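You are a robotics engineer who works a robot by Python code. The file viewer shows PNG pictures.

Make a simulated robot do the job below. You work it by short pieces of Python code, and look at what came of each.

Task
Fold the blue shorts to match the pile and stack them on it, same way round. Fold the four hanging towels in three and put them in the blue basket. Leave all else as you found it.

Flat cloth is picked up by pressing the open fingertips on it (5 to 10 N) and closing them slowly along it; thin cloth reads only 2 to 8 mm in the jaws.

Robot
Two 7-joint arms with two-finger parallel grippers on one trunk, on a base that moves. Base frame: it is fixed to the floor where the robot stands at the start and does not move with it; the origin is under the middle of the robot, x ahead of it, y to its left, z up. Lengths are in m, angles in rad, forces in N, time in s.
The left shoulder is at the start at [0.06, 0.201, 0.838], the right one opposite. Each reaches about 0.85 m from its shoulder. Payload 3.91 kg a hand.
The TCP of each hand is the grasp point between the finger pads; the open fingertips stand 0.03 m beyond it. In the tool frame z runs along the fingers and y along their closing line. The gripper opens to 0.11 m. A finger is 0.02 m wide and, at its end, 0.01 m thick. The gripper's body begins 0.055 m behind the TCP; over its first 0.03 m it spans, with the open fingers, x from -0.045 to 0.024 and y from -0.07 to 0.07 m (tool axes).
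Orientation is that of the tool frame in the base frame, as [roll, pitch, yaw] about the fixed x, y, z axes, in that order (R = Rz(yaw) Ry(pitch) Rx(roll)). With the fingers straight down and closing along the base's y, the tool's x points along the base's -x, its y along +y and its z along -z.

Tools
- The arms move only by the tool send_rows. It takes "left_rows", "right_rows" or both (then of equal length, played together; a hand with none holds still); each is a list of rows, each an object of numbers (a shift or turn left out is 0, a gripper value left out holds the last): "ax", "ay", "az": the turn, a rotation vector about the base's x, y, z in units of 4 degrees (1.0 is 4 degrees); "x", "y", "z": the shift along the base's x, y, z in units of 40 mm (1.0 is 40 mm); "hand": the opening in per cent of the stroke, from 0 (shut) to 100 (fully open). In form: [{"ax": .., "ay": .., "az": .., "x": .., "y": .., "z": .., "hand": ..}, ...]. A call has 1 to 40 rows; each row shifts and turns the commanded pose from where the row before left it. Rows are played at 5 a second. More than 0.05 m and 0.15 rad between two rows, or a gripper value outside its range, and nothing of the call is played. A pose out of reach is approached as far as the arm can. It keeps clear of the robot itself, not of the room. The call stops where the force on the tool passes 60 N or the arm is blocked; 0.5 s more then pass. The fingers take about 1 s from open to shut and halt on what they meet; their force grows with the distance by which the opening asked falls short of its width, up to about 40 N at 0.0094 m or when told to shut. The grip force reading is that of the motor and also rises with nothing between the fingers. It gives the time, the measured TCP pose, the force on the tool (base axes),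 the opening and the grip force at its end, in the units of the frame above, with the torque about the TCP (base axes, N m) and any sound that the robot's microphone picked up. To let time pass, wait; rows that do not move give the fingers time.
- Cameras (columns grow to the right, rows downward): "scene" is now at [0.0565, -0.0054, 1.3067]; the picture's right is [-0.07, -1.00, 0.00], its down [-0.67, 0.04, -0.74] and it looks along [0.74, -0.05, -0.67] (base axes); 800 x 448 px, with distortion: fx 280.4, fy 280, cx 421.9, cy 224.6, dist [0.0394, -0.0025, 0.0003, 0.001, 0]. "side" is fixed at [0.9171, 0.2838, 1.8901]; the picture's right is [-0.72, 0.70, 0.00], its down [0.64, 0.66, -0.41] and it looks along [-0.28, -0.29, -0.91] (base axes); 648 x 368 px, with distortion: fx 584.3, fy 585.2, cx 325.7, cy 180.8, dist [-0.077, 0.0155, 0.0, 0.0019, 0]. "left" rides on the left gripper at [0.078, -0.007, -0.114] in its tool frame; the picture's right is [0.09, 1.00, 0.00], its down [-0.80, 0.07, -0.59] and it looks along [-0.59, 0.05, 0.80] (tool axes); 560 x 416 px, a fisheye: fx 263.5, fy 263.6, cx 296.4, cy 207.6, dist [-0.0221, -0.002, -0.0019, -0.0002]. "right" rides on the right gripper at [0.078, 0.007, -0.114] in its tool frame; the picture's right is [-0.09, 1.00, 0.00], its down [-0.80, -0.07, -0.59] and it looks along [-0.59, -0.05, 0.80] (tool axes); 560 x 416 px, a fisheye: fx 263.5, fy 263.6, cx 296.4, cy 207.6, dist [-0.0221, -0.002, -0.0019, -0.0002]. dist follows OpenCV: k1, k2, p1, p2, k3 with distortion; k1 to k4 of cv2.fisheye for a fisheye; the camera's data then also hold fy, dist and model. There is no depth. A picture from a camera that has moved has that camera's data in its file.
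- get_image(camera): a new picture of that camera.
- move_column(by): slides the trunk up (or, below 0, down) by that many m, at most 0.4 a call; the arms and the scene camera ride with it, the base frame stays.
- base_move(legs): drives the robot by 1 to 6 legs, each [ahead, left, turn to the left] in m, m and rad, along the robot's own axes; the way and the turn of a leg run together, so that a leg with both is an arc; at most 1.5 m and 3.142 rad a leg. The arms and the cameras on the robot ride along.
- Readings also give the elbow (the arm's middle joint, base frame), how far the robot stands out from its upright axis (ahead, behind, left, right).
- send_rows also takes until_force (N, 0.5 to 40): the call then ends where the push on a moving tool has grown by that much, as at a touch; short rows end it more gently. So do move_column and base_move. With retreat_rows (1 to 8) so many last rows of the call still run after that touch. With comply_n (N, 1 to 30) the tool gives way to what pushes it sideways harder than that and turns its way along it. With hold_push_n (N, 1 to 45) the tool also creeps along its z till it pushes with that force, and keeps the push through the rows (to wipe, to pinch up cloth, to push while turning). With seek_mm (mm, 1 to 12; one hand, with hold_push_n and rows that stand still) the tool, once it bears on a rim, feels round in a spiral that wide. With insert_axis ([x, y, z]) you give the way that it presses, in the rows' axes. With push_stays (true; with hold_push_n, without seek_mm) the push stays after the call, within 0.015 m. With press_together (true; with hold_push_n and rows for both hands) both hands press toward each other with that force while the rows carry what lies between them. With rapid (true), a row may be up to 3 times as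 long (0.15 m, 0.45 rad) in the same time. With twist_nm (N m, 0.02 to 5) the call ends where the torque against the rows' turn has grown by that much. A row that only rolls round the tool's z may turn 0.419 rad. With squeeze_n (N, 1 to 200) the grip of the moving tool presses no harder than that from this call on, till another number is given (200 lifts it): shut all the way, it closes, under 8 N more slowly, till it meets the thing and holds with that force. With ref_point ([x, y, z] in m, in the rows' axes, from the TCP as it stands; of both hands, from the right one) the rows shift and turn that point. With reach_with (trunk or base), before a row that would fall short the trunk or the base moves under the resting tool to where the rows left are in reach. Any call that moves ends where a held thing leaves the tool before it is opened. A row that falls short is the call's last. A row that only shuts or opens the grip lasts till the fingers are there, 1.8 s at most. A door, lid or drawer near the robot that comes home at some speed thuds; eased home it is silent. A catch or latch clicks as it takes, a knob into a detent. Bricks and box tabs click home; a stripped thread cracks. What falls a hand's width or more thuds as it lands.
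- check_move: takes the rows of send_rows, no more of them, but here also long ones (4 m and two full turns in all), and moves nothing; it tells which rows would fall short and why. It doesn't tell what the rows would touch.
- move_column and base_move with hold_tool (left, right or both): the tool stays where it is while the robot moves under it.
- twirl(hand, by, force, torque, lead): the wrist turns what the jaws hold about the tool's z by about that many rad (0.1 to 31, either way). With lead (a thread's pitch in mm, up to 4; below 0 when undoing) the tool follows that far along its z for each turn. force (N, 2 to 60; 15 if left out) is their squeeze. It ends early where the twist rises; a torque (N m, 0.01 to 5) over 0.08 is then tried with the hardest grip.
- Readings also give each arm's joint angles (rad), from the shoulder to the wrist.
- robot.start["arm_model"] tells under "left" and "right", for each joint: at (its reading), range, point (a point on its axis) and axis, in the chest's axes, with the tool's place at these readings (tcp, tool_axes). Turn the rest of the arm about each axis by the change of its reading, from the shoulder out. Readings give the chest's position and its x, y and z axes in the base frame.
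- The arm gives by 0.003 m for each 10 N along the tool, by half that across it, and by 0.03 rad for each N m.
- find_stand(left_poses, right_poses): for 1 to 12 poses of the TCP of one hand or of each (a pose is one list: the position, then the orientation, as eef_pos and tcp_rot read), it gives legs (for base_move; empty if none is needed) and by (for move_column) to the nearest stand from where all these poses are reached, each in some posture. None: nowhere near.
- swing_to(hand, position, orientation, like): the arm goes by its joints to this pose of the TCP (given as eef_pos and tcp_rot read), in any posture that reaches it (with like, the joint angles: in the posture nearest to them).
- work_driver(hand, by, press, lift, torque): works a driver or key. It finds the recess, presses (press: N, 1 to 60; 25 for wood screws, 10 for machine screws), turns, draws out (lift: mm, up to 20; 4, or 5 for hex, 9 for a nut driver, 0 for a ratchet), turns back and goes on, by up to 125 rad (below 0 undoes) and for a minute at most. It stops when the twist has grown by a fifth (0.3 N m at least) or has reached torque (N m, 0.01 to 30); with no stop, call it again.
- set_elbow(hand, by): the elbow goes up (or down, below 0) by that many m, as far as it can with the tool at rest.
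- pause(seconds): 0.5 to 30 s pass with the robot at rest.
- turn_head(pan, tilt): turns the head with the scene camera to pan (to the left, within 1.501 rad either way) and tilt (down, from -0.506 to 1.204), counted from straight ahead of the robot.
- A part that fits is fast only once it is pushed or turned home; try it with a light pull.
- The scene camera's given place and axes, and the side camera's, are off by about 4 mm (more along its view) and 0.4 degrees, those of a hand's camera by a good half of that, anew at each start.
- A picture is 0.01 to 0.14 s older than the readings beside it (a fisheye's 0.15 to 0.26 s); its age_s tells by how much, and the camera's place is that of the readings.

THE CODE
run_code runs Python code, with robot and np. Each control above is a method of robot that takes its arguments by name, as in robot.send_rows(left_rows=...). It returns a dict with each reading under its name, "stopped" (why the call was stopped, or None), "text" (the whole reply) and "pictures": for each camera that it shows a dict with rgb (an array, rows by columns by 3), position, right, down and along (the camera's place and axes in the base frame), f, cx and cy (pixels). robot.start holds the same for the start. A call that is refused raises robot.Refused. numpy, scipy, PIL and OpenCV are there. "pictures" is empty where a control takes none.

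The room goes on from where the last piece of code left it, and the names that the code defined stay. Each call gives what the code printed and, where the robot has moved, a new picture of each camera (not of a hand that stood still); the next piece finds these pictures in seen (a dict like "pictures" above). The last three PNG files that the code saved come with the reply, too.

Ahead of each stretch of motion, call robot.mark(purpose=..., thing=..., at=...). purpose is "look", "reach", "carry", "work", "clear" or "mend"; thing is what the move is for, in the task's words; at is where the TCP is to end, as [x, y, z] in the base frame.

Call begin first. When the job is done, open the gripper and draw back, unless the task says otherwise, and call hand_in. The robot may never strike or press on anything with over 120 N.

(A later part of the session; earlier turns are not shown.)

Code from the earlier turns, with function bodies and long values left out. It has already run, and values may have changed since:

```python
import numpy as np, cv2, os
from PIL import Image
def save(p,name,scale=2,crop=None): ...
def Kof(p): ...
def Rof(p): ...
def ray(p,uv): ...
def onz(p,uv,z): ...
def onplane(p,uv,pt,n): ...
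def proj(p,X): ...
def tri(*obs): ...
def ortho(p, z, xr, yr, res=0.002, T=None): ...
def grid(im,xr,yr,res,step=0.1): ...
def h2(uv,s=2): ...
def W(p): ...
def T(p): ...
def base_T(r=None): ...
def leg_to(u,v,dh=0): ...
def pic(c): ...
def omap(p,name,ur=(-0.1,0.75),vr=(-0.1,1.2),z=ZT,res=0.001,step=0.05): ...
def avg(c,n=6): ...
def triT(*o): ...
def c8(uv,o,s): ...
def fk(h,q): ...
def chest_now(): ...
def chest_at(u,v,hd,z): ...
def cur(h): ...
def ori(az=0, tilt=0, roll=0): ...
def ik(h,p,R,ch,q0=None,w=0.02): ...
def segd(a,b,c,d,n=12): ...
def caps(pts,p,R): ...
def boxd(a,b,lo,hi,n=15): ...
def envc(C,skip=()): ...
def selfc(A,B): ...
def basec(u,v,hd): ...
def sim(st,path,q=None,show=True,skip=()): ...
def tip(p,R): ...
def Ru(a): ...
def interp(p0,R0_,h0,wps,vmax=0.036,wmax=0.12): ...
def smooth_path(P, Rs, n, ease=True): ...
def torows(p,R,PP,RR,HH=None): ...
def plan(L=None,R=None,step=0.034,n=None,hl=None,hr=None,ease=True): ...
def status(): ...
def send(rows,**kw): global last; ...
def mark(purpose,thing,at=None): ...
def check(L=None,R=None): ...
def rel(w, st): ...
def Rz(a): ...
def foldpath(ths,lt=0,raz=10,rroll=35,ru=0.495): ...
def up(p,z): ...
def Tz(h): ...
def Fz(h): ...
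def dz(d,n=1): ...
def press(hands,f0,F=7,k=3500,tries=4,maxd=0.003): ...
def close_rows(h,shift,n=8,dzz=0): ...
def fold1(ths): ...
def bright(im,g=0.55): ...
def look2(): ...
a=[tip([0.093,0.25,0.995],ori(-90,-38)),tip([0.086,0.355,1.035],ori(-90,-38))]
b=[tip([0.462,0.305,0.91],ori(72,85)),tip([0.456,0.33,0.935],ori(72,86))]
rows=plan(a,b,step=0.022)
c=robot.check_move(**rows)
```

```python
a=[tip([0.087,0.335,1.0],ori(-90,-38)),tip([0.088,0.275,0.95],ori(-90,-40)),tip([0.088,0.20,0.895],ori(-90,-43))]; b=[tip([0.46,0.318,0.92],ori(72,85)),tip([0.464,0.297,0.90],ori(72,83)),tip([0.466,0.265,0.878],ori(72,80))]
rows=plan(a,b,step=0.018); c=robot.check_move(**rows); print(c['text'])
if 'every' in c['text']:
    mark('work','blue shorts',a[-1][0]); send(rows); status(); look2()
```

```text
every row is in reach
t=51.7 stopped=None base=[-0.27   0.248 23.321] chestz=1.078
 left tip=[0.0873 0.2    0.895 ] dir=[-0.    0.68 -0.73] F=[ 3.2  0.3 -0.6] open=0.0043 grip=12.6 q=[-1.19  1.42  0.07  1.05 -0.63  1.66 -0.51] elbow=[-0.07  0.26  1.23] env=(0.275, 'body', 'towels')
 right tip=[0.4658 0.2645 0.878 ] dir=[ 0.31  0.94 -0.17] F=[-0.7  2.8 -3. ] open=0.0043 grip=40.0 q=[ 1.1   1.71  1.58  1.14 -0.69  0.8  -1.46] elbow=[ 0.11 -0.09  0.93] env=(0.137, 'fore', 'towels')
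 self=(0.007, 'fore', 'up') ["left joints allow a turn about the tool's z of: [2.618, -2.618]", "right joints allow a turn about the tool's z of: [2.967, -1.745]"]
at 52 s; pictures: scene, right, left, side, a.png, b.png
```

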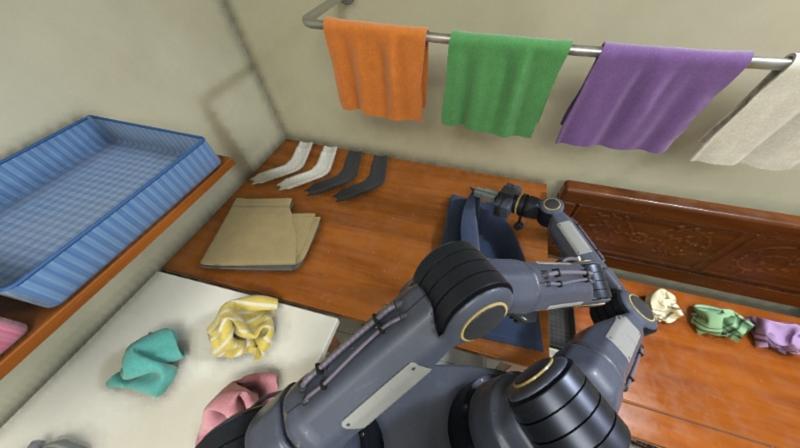

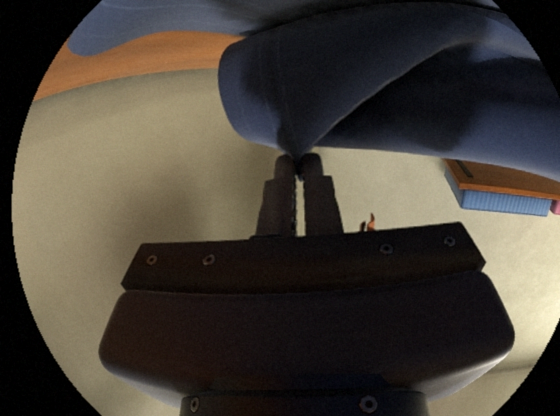

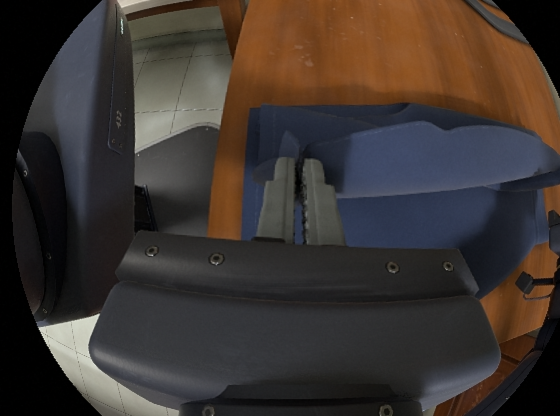

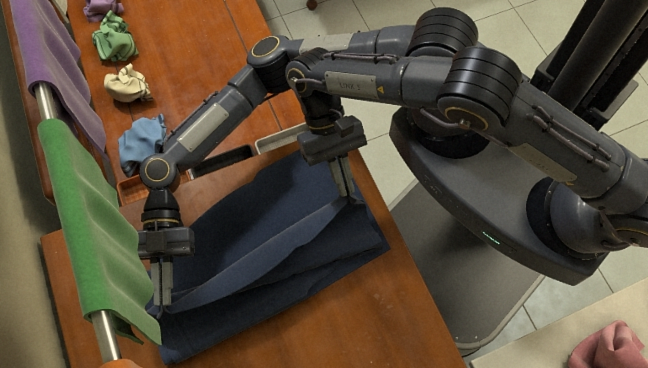

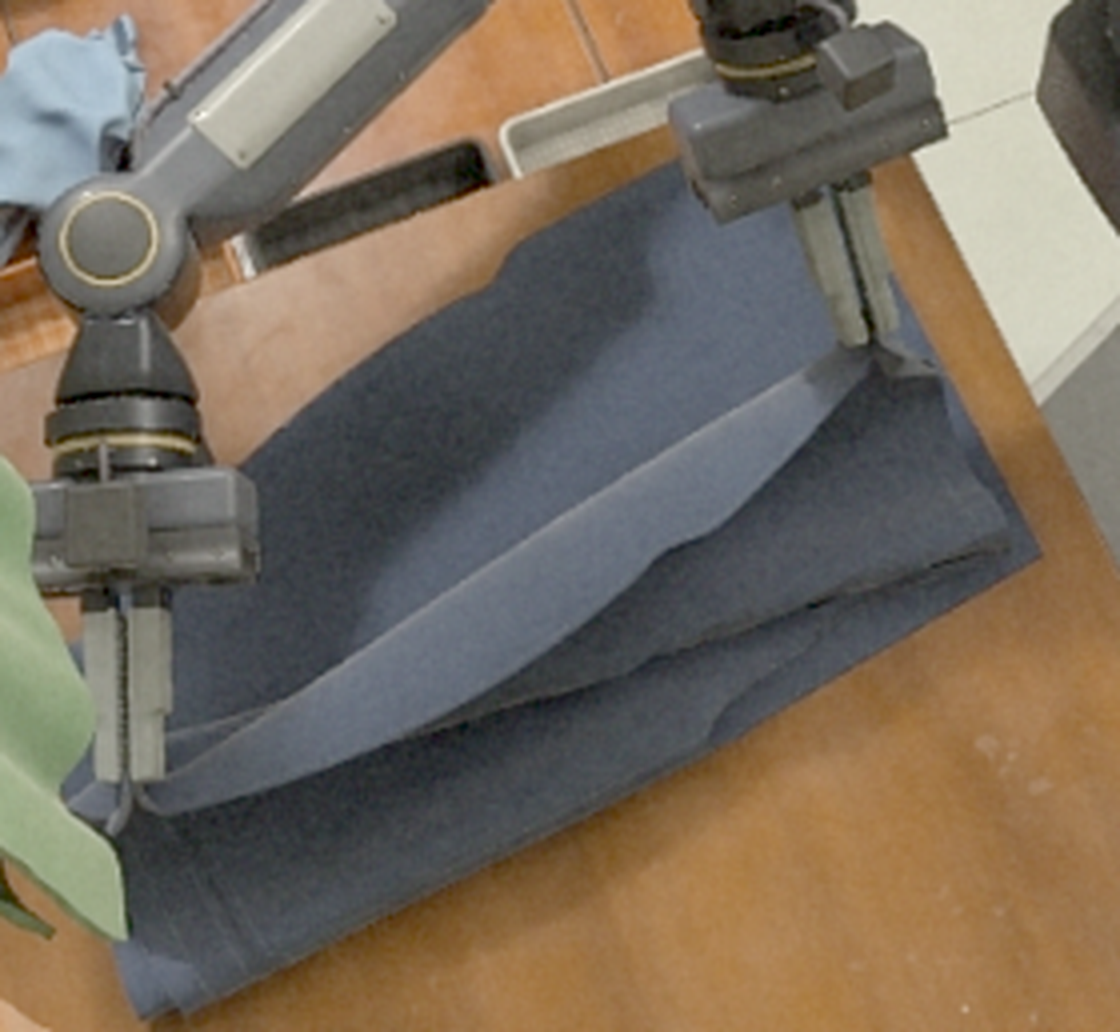

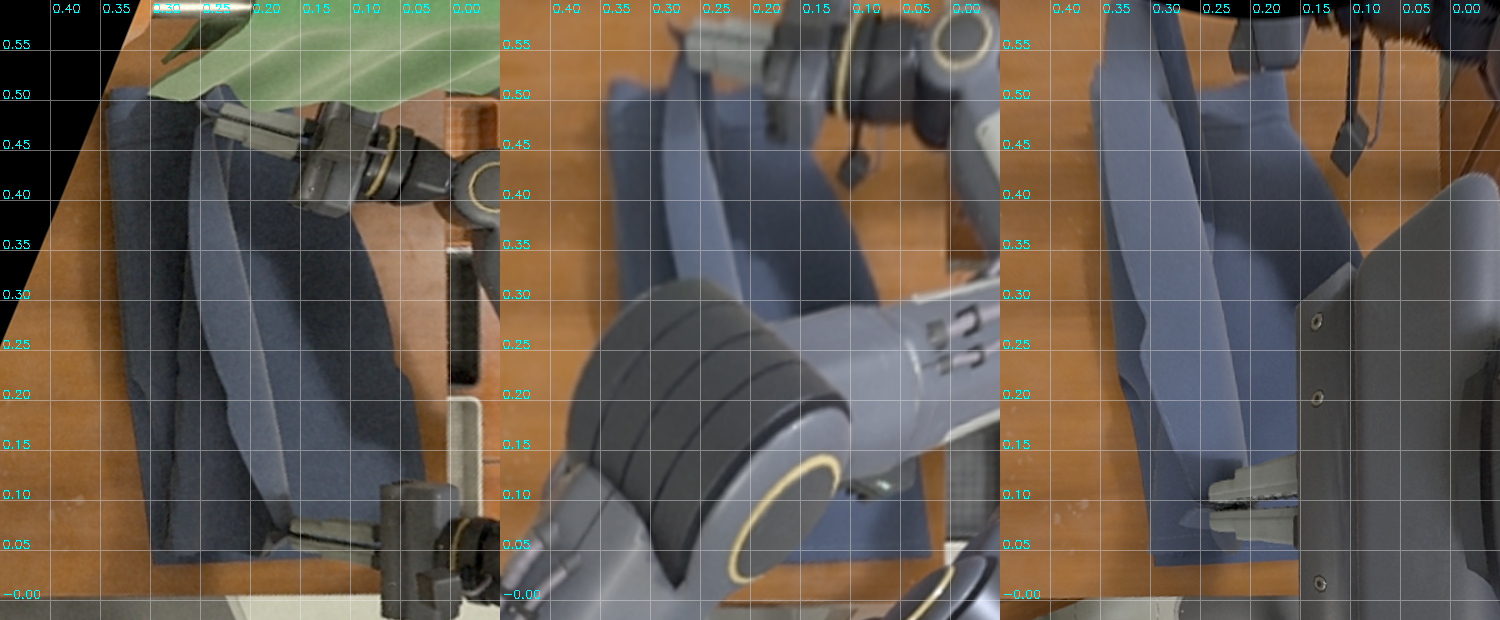

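```python
a=[tip([0.088,0.135,0.885],ori(-90,-30))]; b=[tip([0.462,0.24,0.873],ori(72,78))]
rows=plan(a,b,step=0.015); c=robot.check_move(**rows); print(c['text'])
if 'every' in c['text']:
    mark('work','blue shorts',a[-1][0]); send(rows); status(); look2()
```

```text
every row is in reach
t=53.9 stopped=None base=[-0.27   0.248 23.321] chestz=1.078
 left tip=[0.088  0.1358 0.8849] dir=[ 0.01  0.5  -0.87] F=[ 2.7  0.5 -0.7] open=0.0043 grip=12.1 q=[-1.19  1.44  0.14  0.95 -0.57  1.56 -0.5 ] elbow=[-0.07  0.25  1.23] env=(0.273, 'body', 'towels')
 right tip=[0.4621 0.2405 0.8734] dir=[ 0.3   0.93 -0.21] F=[-1.1  2.5 -3. ] open=0.0043 grip=40.1 q=[ 1.14  1.68  1.57  1.14 -0.69  0.83 -1.44] elbow=[ 0.11 -0.11  0.94] env=(0.135, 'fore', 'towels')
 self=(0.008, 'wr', 'up') ["left joints allow a turn about the tool's z of: [2.618, -1.222]", "right joints allow a turn about the tool's z of: [2.618, -1.745]"]
at 54 s; pictures: scene, right, left, side, a.png, b.png
```

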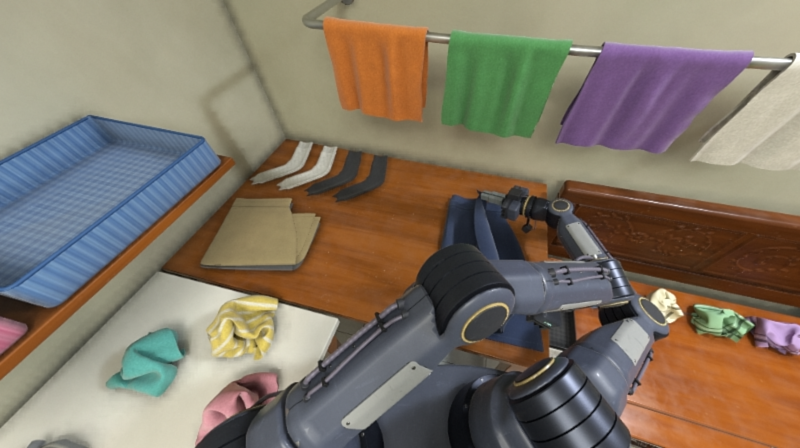

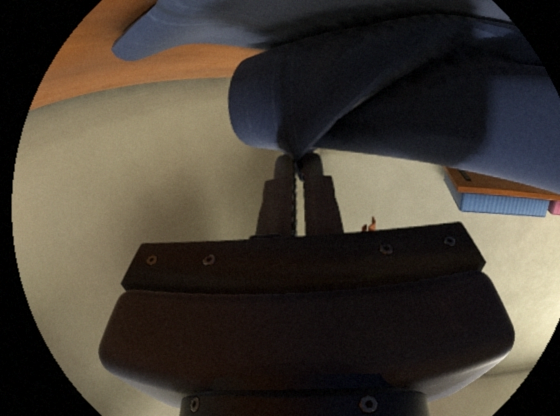

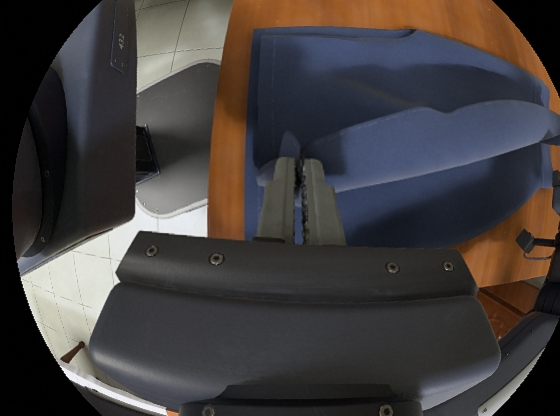

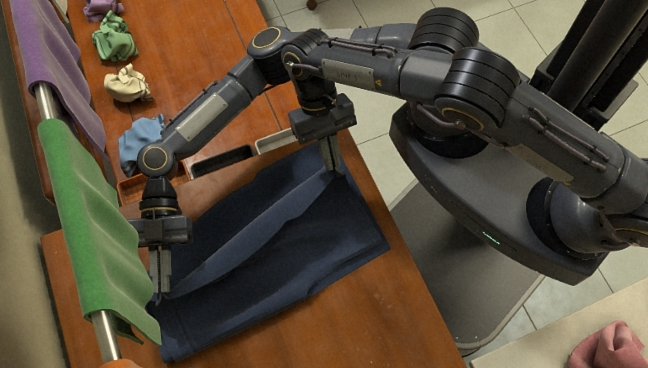

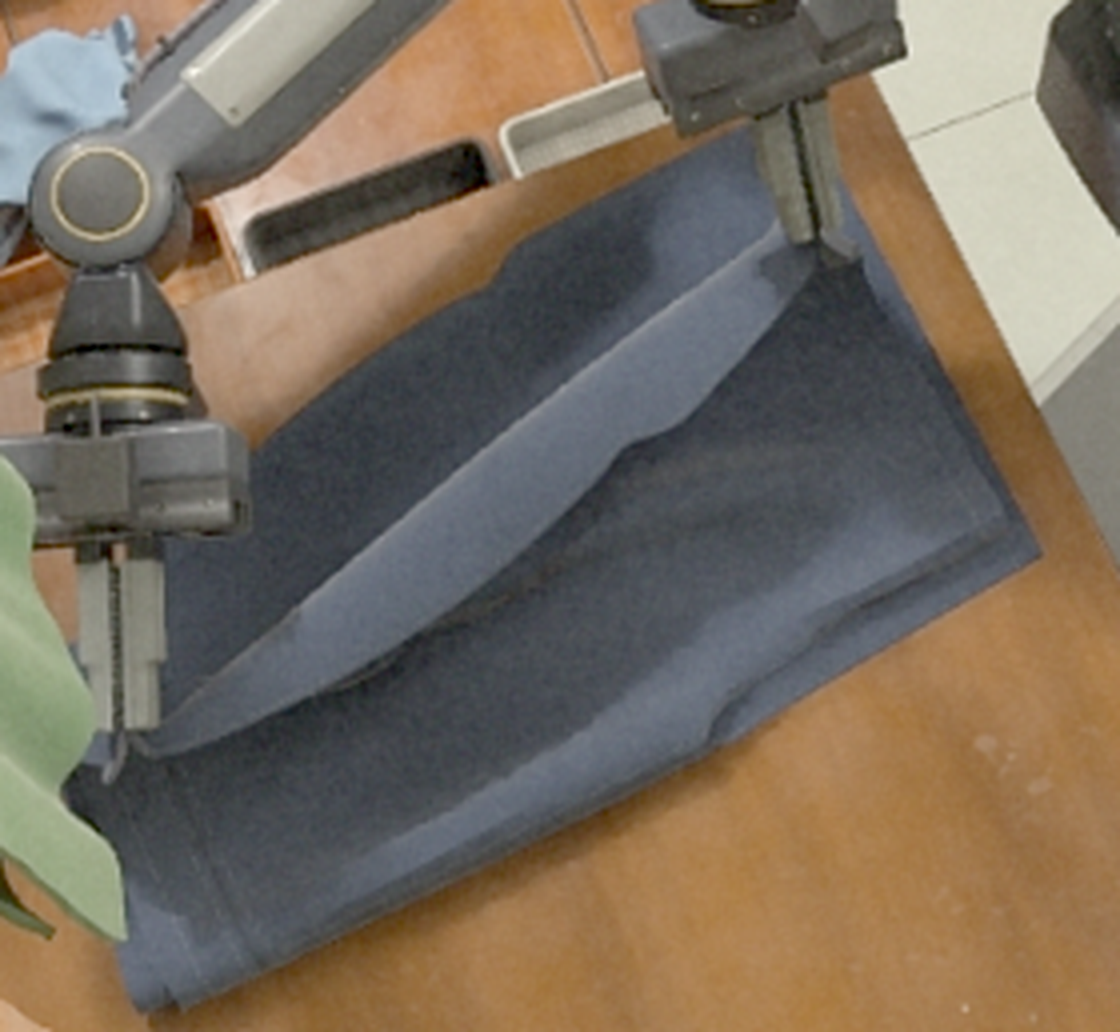

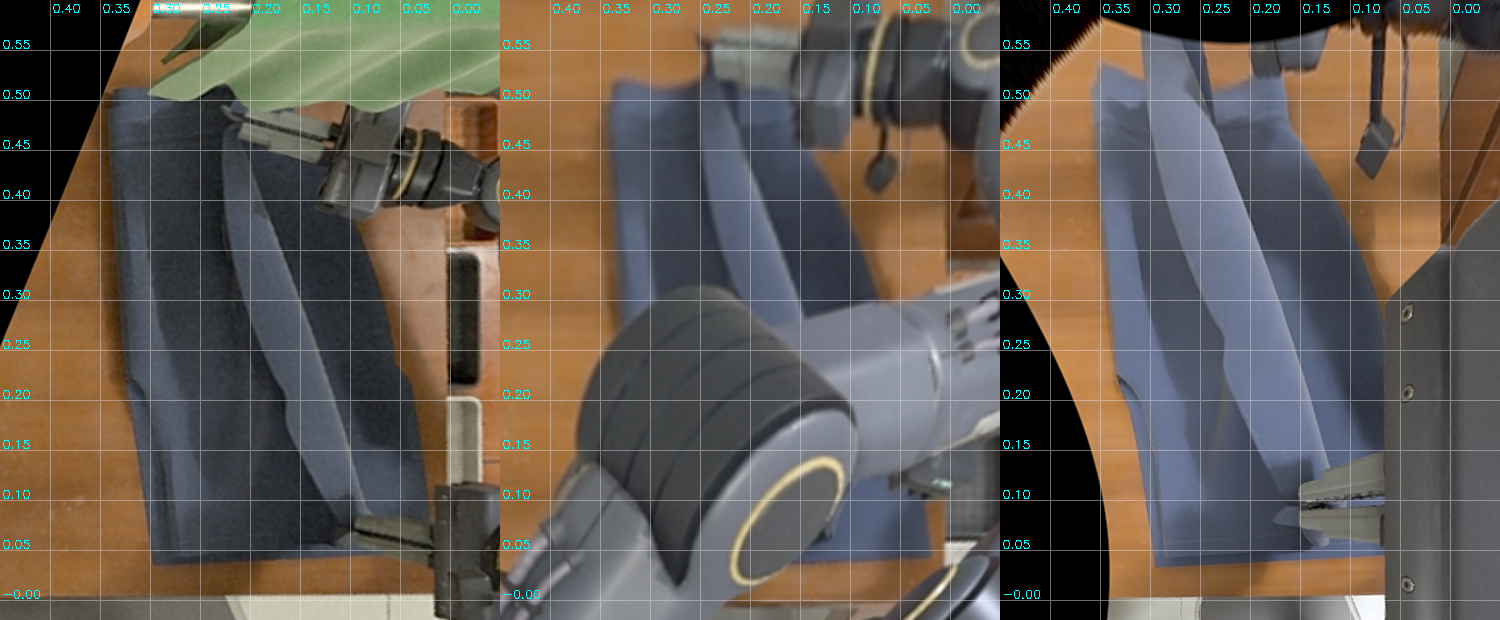

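```python
a=[tip([0.088,0.115,0.885],ori(-90,-22)),tip([0.09,0.07,0.90],ori(-90,-5)),tip([0.10,0.06,0.95],ori(-90,5))]; b=[tip([0.462,0.225,0.873],ori(72,76)),tip([0.46,0.17,0.885],ori(72,68)),tip([0.44,0.12,0.92],ori(65,55))]
rows=plan(a,b,step=0.018)
for k in rows:
    rows[k]=[dict(hand=50.0)]+rows[k]
c=robot.check_move(**rows); print(c['text'])
if 'every' in c['text']:
    mark('clear','blue shorts',a[-1][0]); send(rows); status(); look2()
```

```text
every row is in reach
t=58.0 stopped=None base=[-0.27   0.248 23.321] chestz=1.078
 left tip=[0.1004 0.0599 0.9499] dir=[-0.01 -0.09 -1.  ] F=[-0.3  0.1 -0.1] open=0.0551 grip=0.1 q=[-1.01  1.2   0.35  1.11 -0.42  1.17 -0.56] elbow=[-0.05  0.34  1.28] env=(0.235, 'body', 'towels')
 right tip=[0.4398 0.1197 0.9197] dir=[ 0.35  0.74 -0.58] F=[-0.6  2.  -1.8] open=0.0547 grip=0.0 q=[ 1.32  1.24  1.43  1.35 -0.79  0.86 -1.04] elbow=[ 0.07 -0.18  1.08] env=(0.028, 'fore', 'towels')
 self=(0.037, 'body', 'up') ["left joints allow a turn about the tool's z of: [2.618, -4.189]", "right joints allow a turn about the tool's z of: [5.061, -2.094]"]
at 58 s; pictures: scene, right, left, side, a.png, b.png
```

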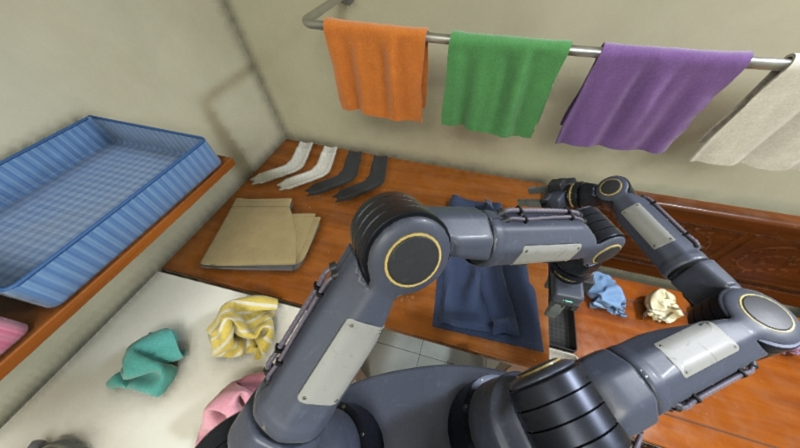

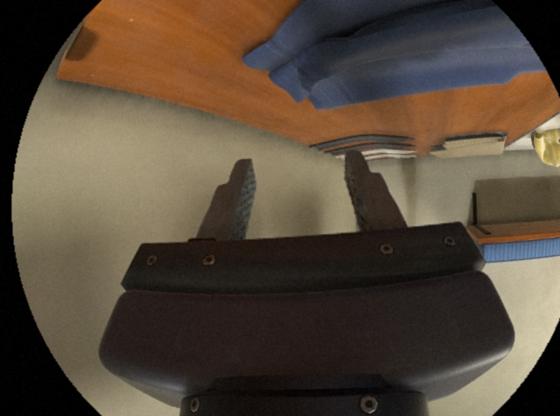

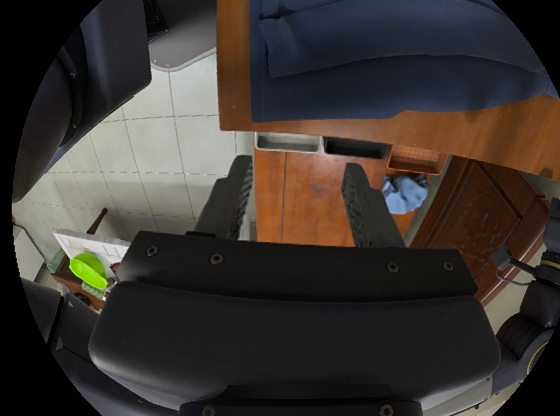

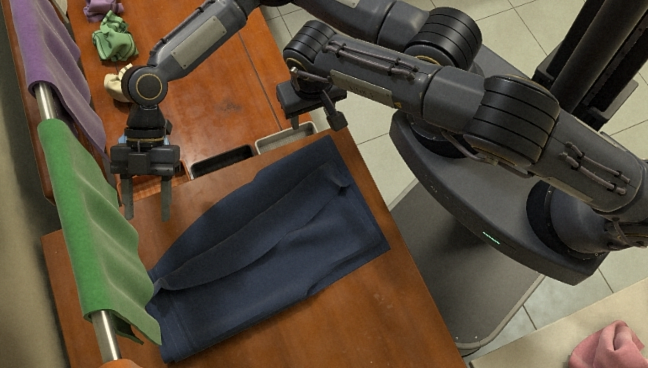

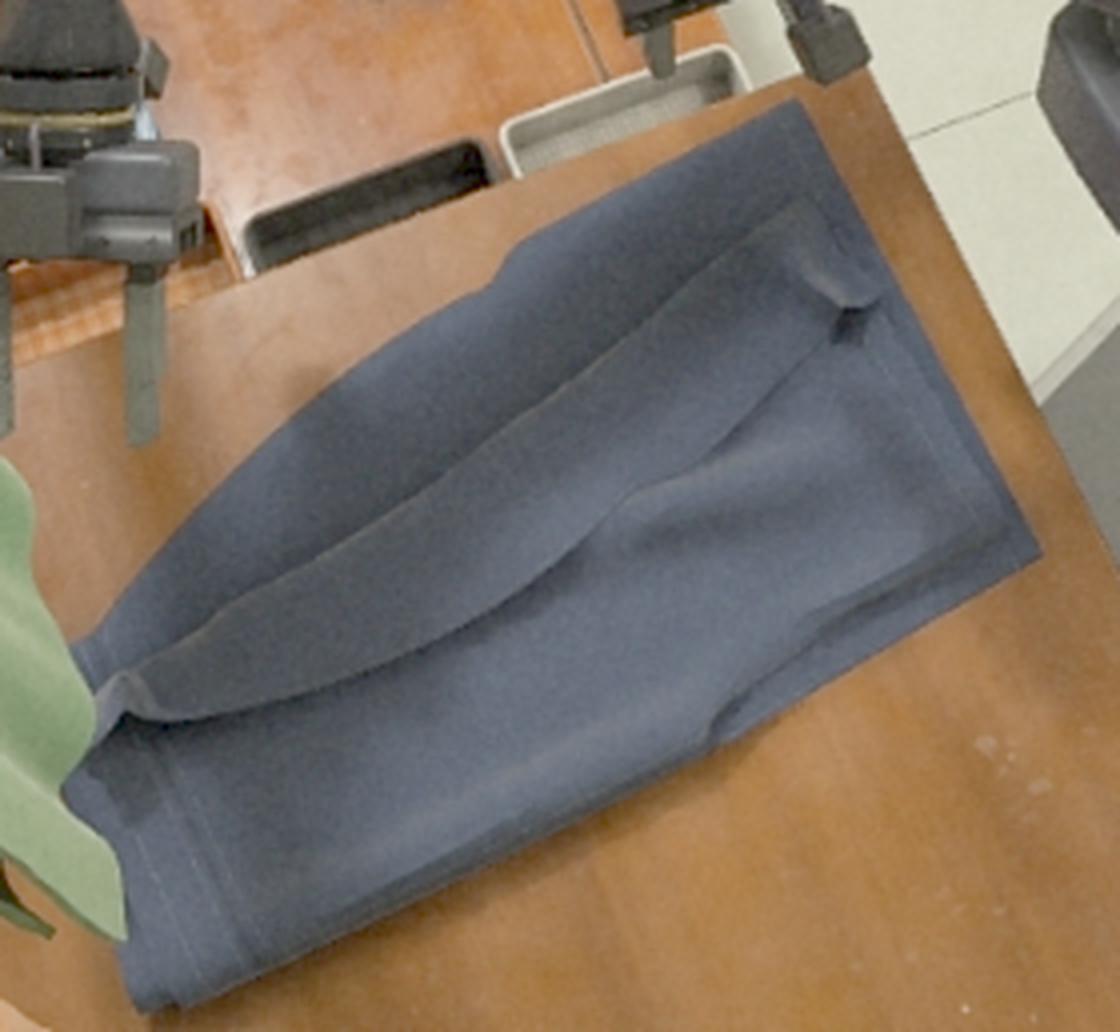

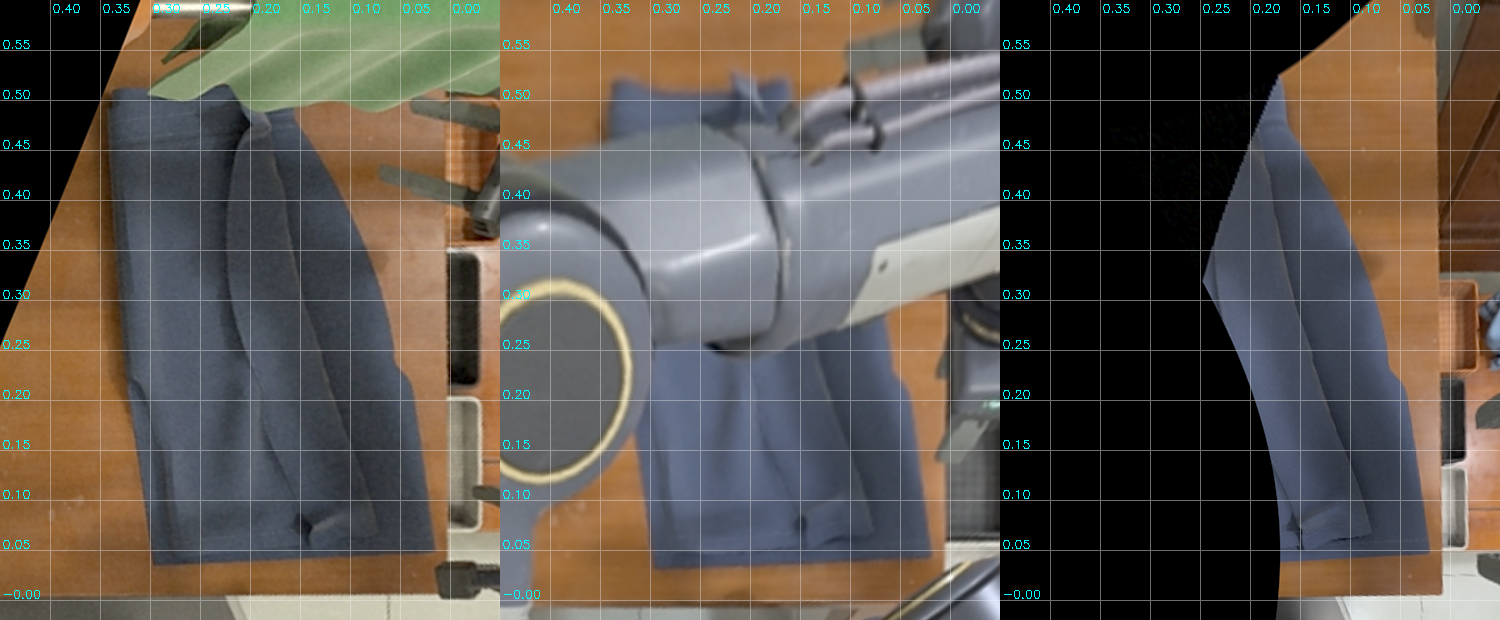

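```python
D6=avg('side');L6=avg('left');R6=avg('right')
save(bright(L6['rgb']),'a.png',4,(230,0,560,150))
save(bright(R6['rgb']),'b.png',4.5,(230,0,560,130))
save(bright(D6['rgb']),'c.png',5,(140,130,400,330))
```

```text
at 58 s; pictures: a.png, b.png, c.png
```

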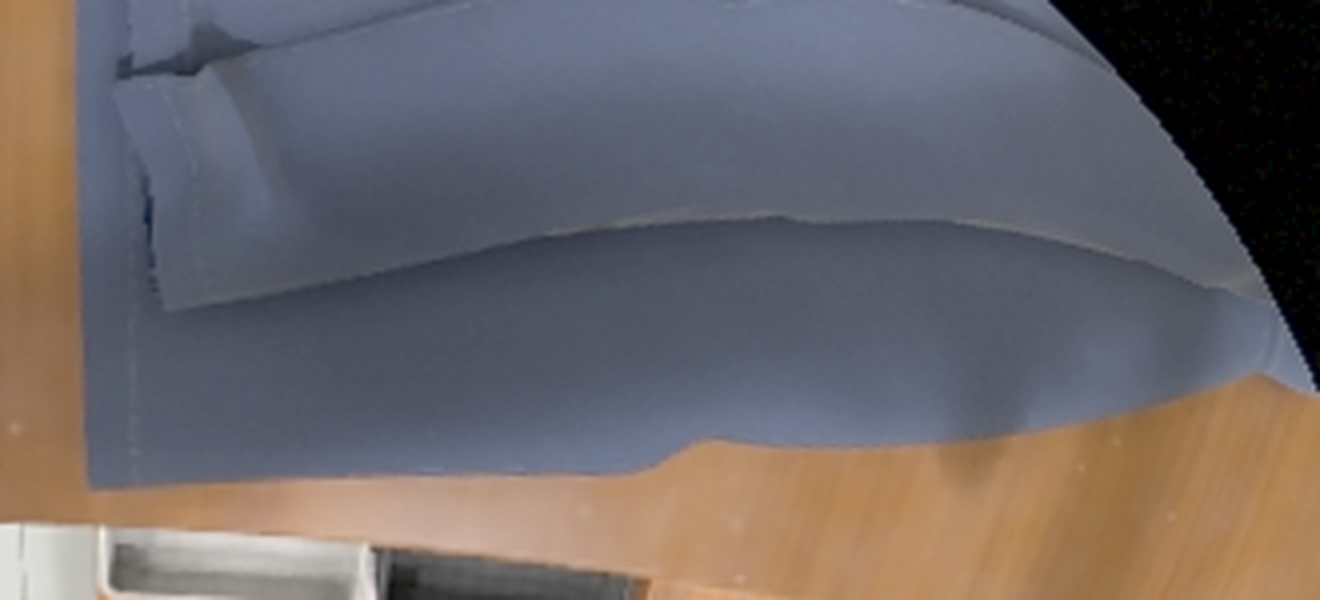

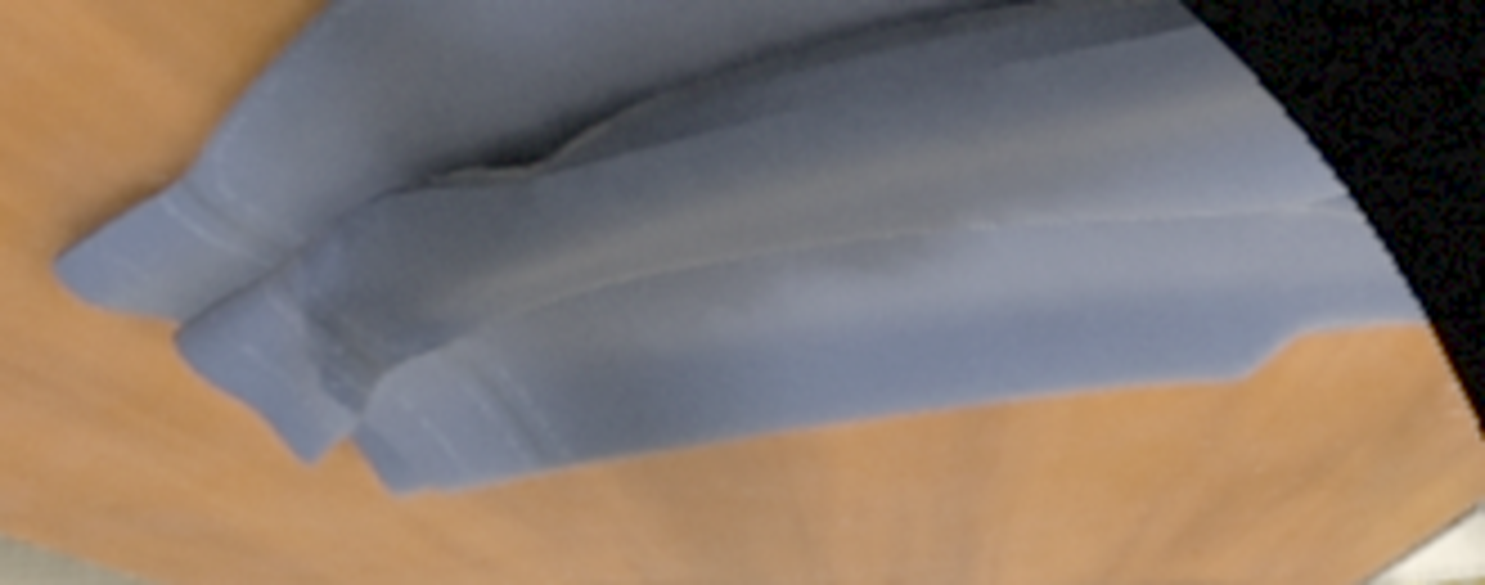

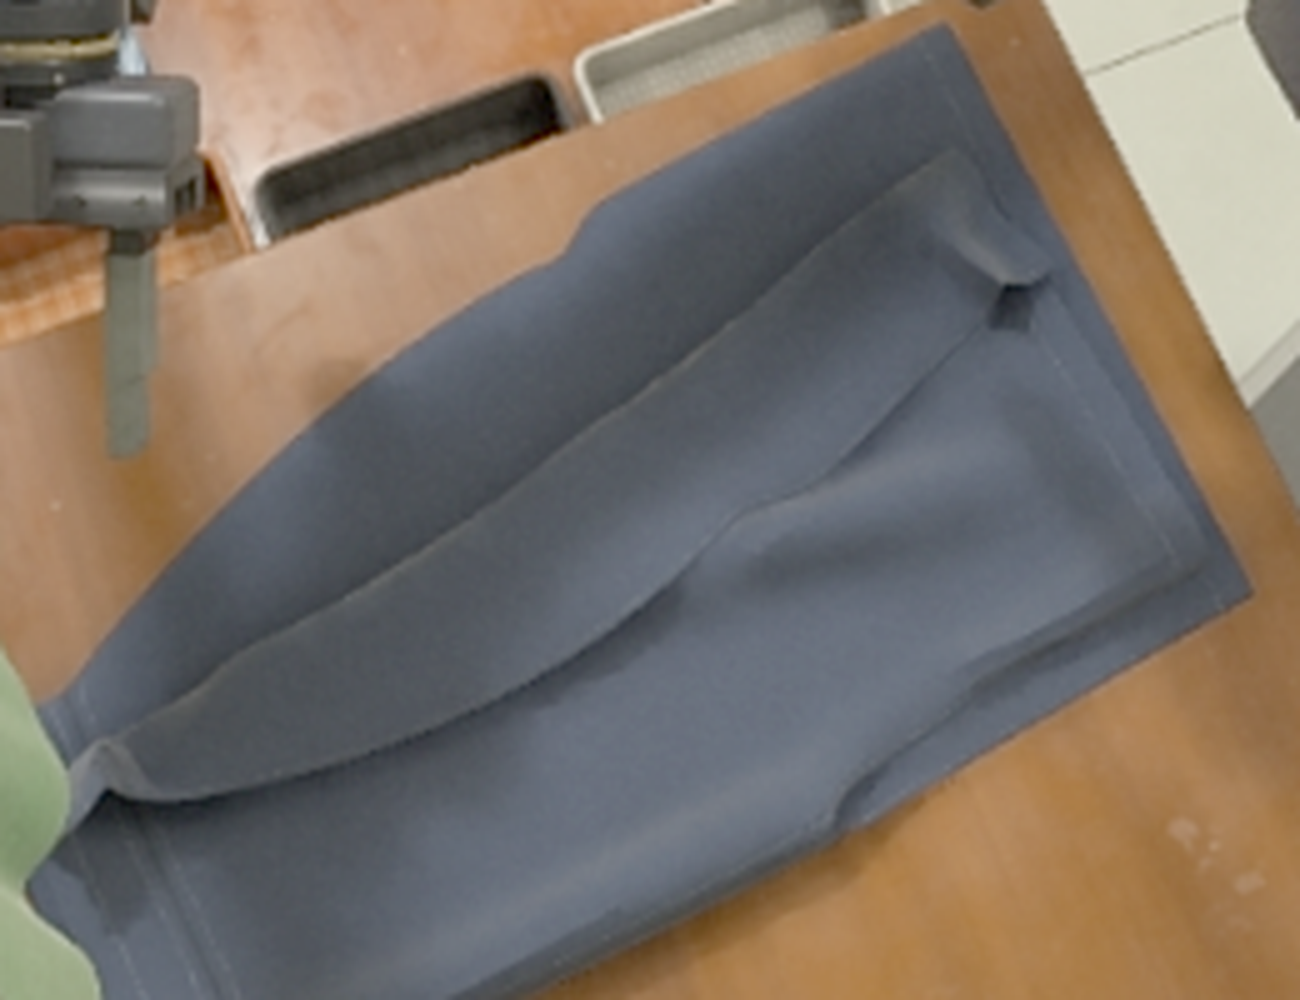

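```python
dl=lambda uv:(L6,c8(uv,(230,0),4)); dr=lambda uv:(R6,c8(uv,(230,0),4.5)); dd=lambda uv:(D6,c8(uv,(140,130),5))
print('bottom hem corner',triT(dl((90,488)),dd((945,22))))
print('flap fold at hem',triT(dl((165,310)),dd((952,147))))
print('flap corner',triT(dl((115,83)),dd((1050,277))))
print('pinch mark',triT(dl((205,68)),dd((1005,285))))
print('waist notch bottom',triT(dr((188,180)),dd((70,690))))
print('waist pinch',triT(dr((375,378)),dd((108,790))))
print('flap notch',triT(dr((1312,206)),dd((742,514))))
print('crotch',triT(dr((1250,374)),dd((838,820))))
# edge curves
eD=np.array([(150,798),(250,790),(350,762),(450,722),(550,672),(650,604),(742,514)]); eR=np.array([(450,338),(550,302),(650,275),(800,245),(950,224),(1100,213),(1312,206)])
from scipy.interpolate import interp1d
fr=interp1d(np.arange(7),eR,axis=0)
for e in eD:
    c=[(tri(dd(e),dr(fr(s)))[1][0],s) for s in np.linspace(0,6,61)]; s=min(c)[1]; print(triT(dd(e),dr(fr(s))))
```

```text
bottom hem corner (array([0.0533, 0.0317, 0.8179]), [0.0024, 0.0024])
flap fold at hem (array([0.0717, 0.0835, 0.8135]), [0.0024, 0.0024])
flap corner (array([0.054 , 0.1453, 0.7976]), [0.0026, 0.0026])
pinch mark (array([0.0774, 0.1502, 0.8195]), [0.0018, 0.0018])
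waist notch bottom (array([0.4765, 0.1552, 0.7859]), [0.0021, 0.0021])
waist pinch (array([0.4654, 0.2106, 0.8177]), [0.0051, 0.0051])
flap notch (array([0.2215, 0.1999, 0.8047]), [0.0129, 0.0129])
crotch (array([0.2188, 0.3184, 0.7971]), [0.0012, 0.0012])
(array([0.4505, 0.2169, 0.8089]), [0.0074, 0.0074])
(array([0.4224, 0.224 , 0.8009]), [0.0003, 0.0003])
(array([0.3842, 0.2267, 0.7964]), [0.0001, 0.0001])
(array([0.3437, 0.2261, 0.795 ]), [0.0001, 0.0001])
(array([0.3005, 0.2222, 0.796 ]), [0.0007, 0.0007])
(array([0.2549, 0.2125, 0.7999]), [0.0011, 0.0011])
(array([0.2215, 0.1999, 0.8047]), [0.0129, 0.0129])
at 58 s; pictures: none, as the robot has not moved
```

```python
RLv=ori(-90,0); RRv=ori(90,0)
wl=[tip([0.105,0.17,0.88],RLv),tip([0.11,0.205,0.825],RLv),tip([0.11,0.203,0.7885],RLv)]
wr=[tip([0.395,0.21,0.87],ori(85,15)),tip([0.385,0.255,0.825],RRv),tip([0.385,0.255,0.7885],RRv)]
el=[tip([0.122,0.01,0.7885],RLv)]; er=[tip([0.40,0.075,0.7885],RRv)]
check(wl+el,wr+er)
q=sim((*base_T()*[1,1,57.3],1.078),list(zip(wl+el,wr+er)))
```

```text
every row is in reach
stand (np.float64(-0.270287292053367), np.float64(0.24799584624436344), np.float64(23.3211), 1.078) base clear [0.046, 0.027, 0.127]
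l [0.1  0.17 0.91] e0.000/0.00 d0.49 q6 0.97 q7 -0.61 (0.253, 'body', 'towels') | r [0.39 0.2  0.9 ] e0.000/0.00 d0.53 q6 1.23 q7 -0.79 (-0.022, 'fore', 'towels') | (0.066, 'fore', 'up')
l [0.11 0.2  0.86] e0.000/0.00 d0.48 q6 0.83 q7 -0.63 (0.259, 'fore', 'towels') | r [0.38 0.26 0.86] e0.000/0.00 d0.55 q6 1.33 q7 -0.70 (0.006, 'fore', 'towels') | (0.058, 'fore', 'up')
l [0.11 0.2  0.82] e0.000/0.00 d0.48 q6 0.76 q7 -0.61 (0.267, 'fore', 'towels') | r [0.38 0.26 0.82] e0.000/0.00 d0.55 q6 1.28 q7 -0.69 (0.038, 'fore', 'towels') | (0.062, 'fore', 'up')
l [0.12 0.01 0.82] e0.000/0.00 d0.61 q6 1.17 q7 -0.59 (0.255, 'fore', 'towels') | r [0.4  0.08 0.82] e0.000/0.00 d0.54 q6 1.24 q7 -1.00 (0.033, 'fore', 'towels') | (-0.007, 'fore', 'up')
at 58 s; pictures: scene, side
```

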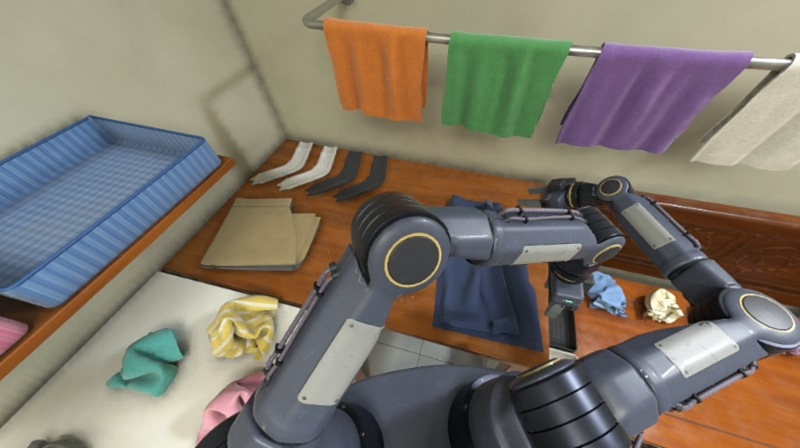

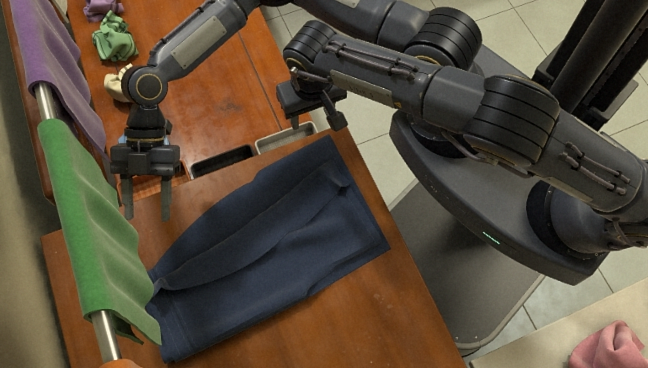

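```python
wl=[tip([0.105,0.17,0.87],RLv),tip([0.11,0.203,0.825],RLv),tip([0.11,0.203,0.7885],RLv)]
wr=[tip([0.395,0.21,0.85],ori(80,32)),tip([0.382,0.257,0.82],ori(88,12)),tip([0.382,0.257,0.7885],RRv)]
q=sim((*base_T()*[1,1,57.3],1.078),list(zip(wl,wr)))
rows=plan(wl,wr,step=0.028,hl=55,hr=80); c=robot.check_move(**rows); print(c['text'])
if 'every' in c['text']:
    mark('mend','blue shorts',wl[-1][0]); send(rows); status(); look2()
```

```text
stand (np.float64(-0.270287292053367), np.float64(0.24799584624436344), np.float64(23.3211), 1.078) base clear [0.046, 0.027, 0.127]
l [0.1  0.17 0.9 ] e0.000/0.00 d0.49 q6 0.95 q7 -0.61 (0.258, 'body', 'towels') | r [0.39 0.19 0.88] e0.000/0.00 d0.51 q6 0.98 q7 -0.87 (0.022, 'fore', 'towels') | (0.094, 'fore', 'up')
l [0.11 0.2  0.86] e0.000/0.00 d0.48 q6 0.83 q7 -0.63 (0.259, 'fore', 'towels') | r [0.38 0.25 0.85] e0.000/0.00 d0.53 q6 1.16 q7 -0.73 (0.017, 'fore', 'towels') | (0.079, 'fore', 'up')
l [0.11 0.2  0.82] e0.000/0.00 d0.48 q6 0.76 q7 -0.62 (0.267, 'fore', 'towels') | r [0.38 0.26 0.82] e0.000/0.00 d0.55 q6 1.26 q7 -0.69 (0.04, 'fore', 'towels') | (0.063, 'fore', 'up')
every row is in reach
t=61.2 stopped=None base=[-0.27   0.248 23.321] chestz=1.078
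 left tip=[0.1096 0.2036 0.7889] dir=[ 0.01  0.   -1.  ] F=[0.  0.4 0.1] open=0.0601 grip=0.0 q=[-0.81  1.26  0.17  1.5  -0.59  0.75 -0.59] elbow=[-0.01  0.38  1.25] env=(0.269, 'fore', 'towels')
 right tip=[0.3824 0.2574 0.7886] dir=[-0.01  0.   -1.  ] F=[-0.3 -0.   0. ] open=0.0875 grip=0.2 q=[ 0.51  1.23  0.8   1.17 -1.22  1.22 -0.68] elbow=[0.2  0.03 1.13] env=(0.037, 'fore', 'towels')
 self=(0.063, 'fore', 'up') ["left joints allow a turn about the tool's z of: [2.793, -4.538]", "right joints allow a turn about the tool's z of: [4.538, -2.269]"]
at 61 s; pictures: scene, right, left, side, a.png, b.png
```

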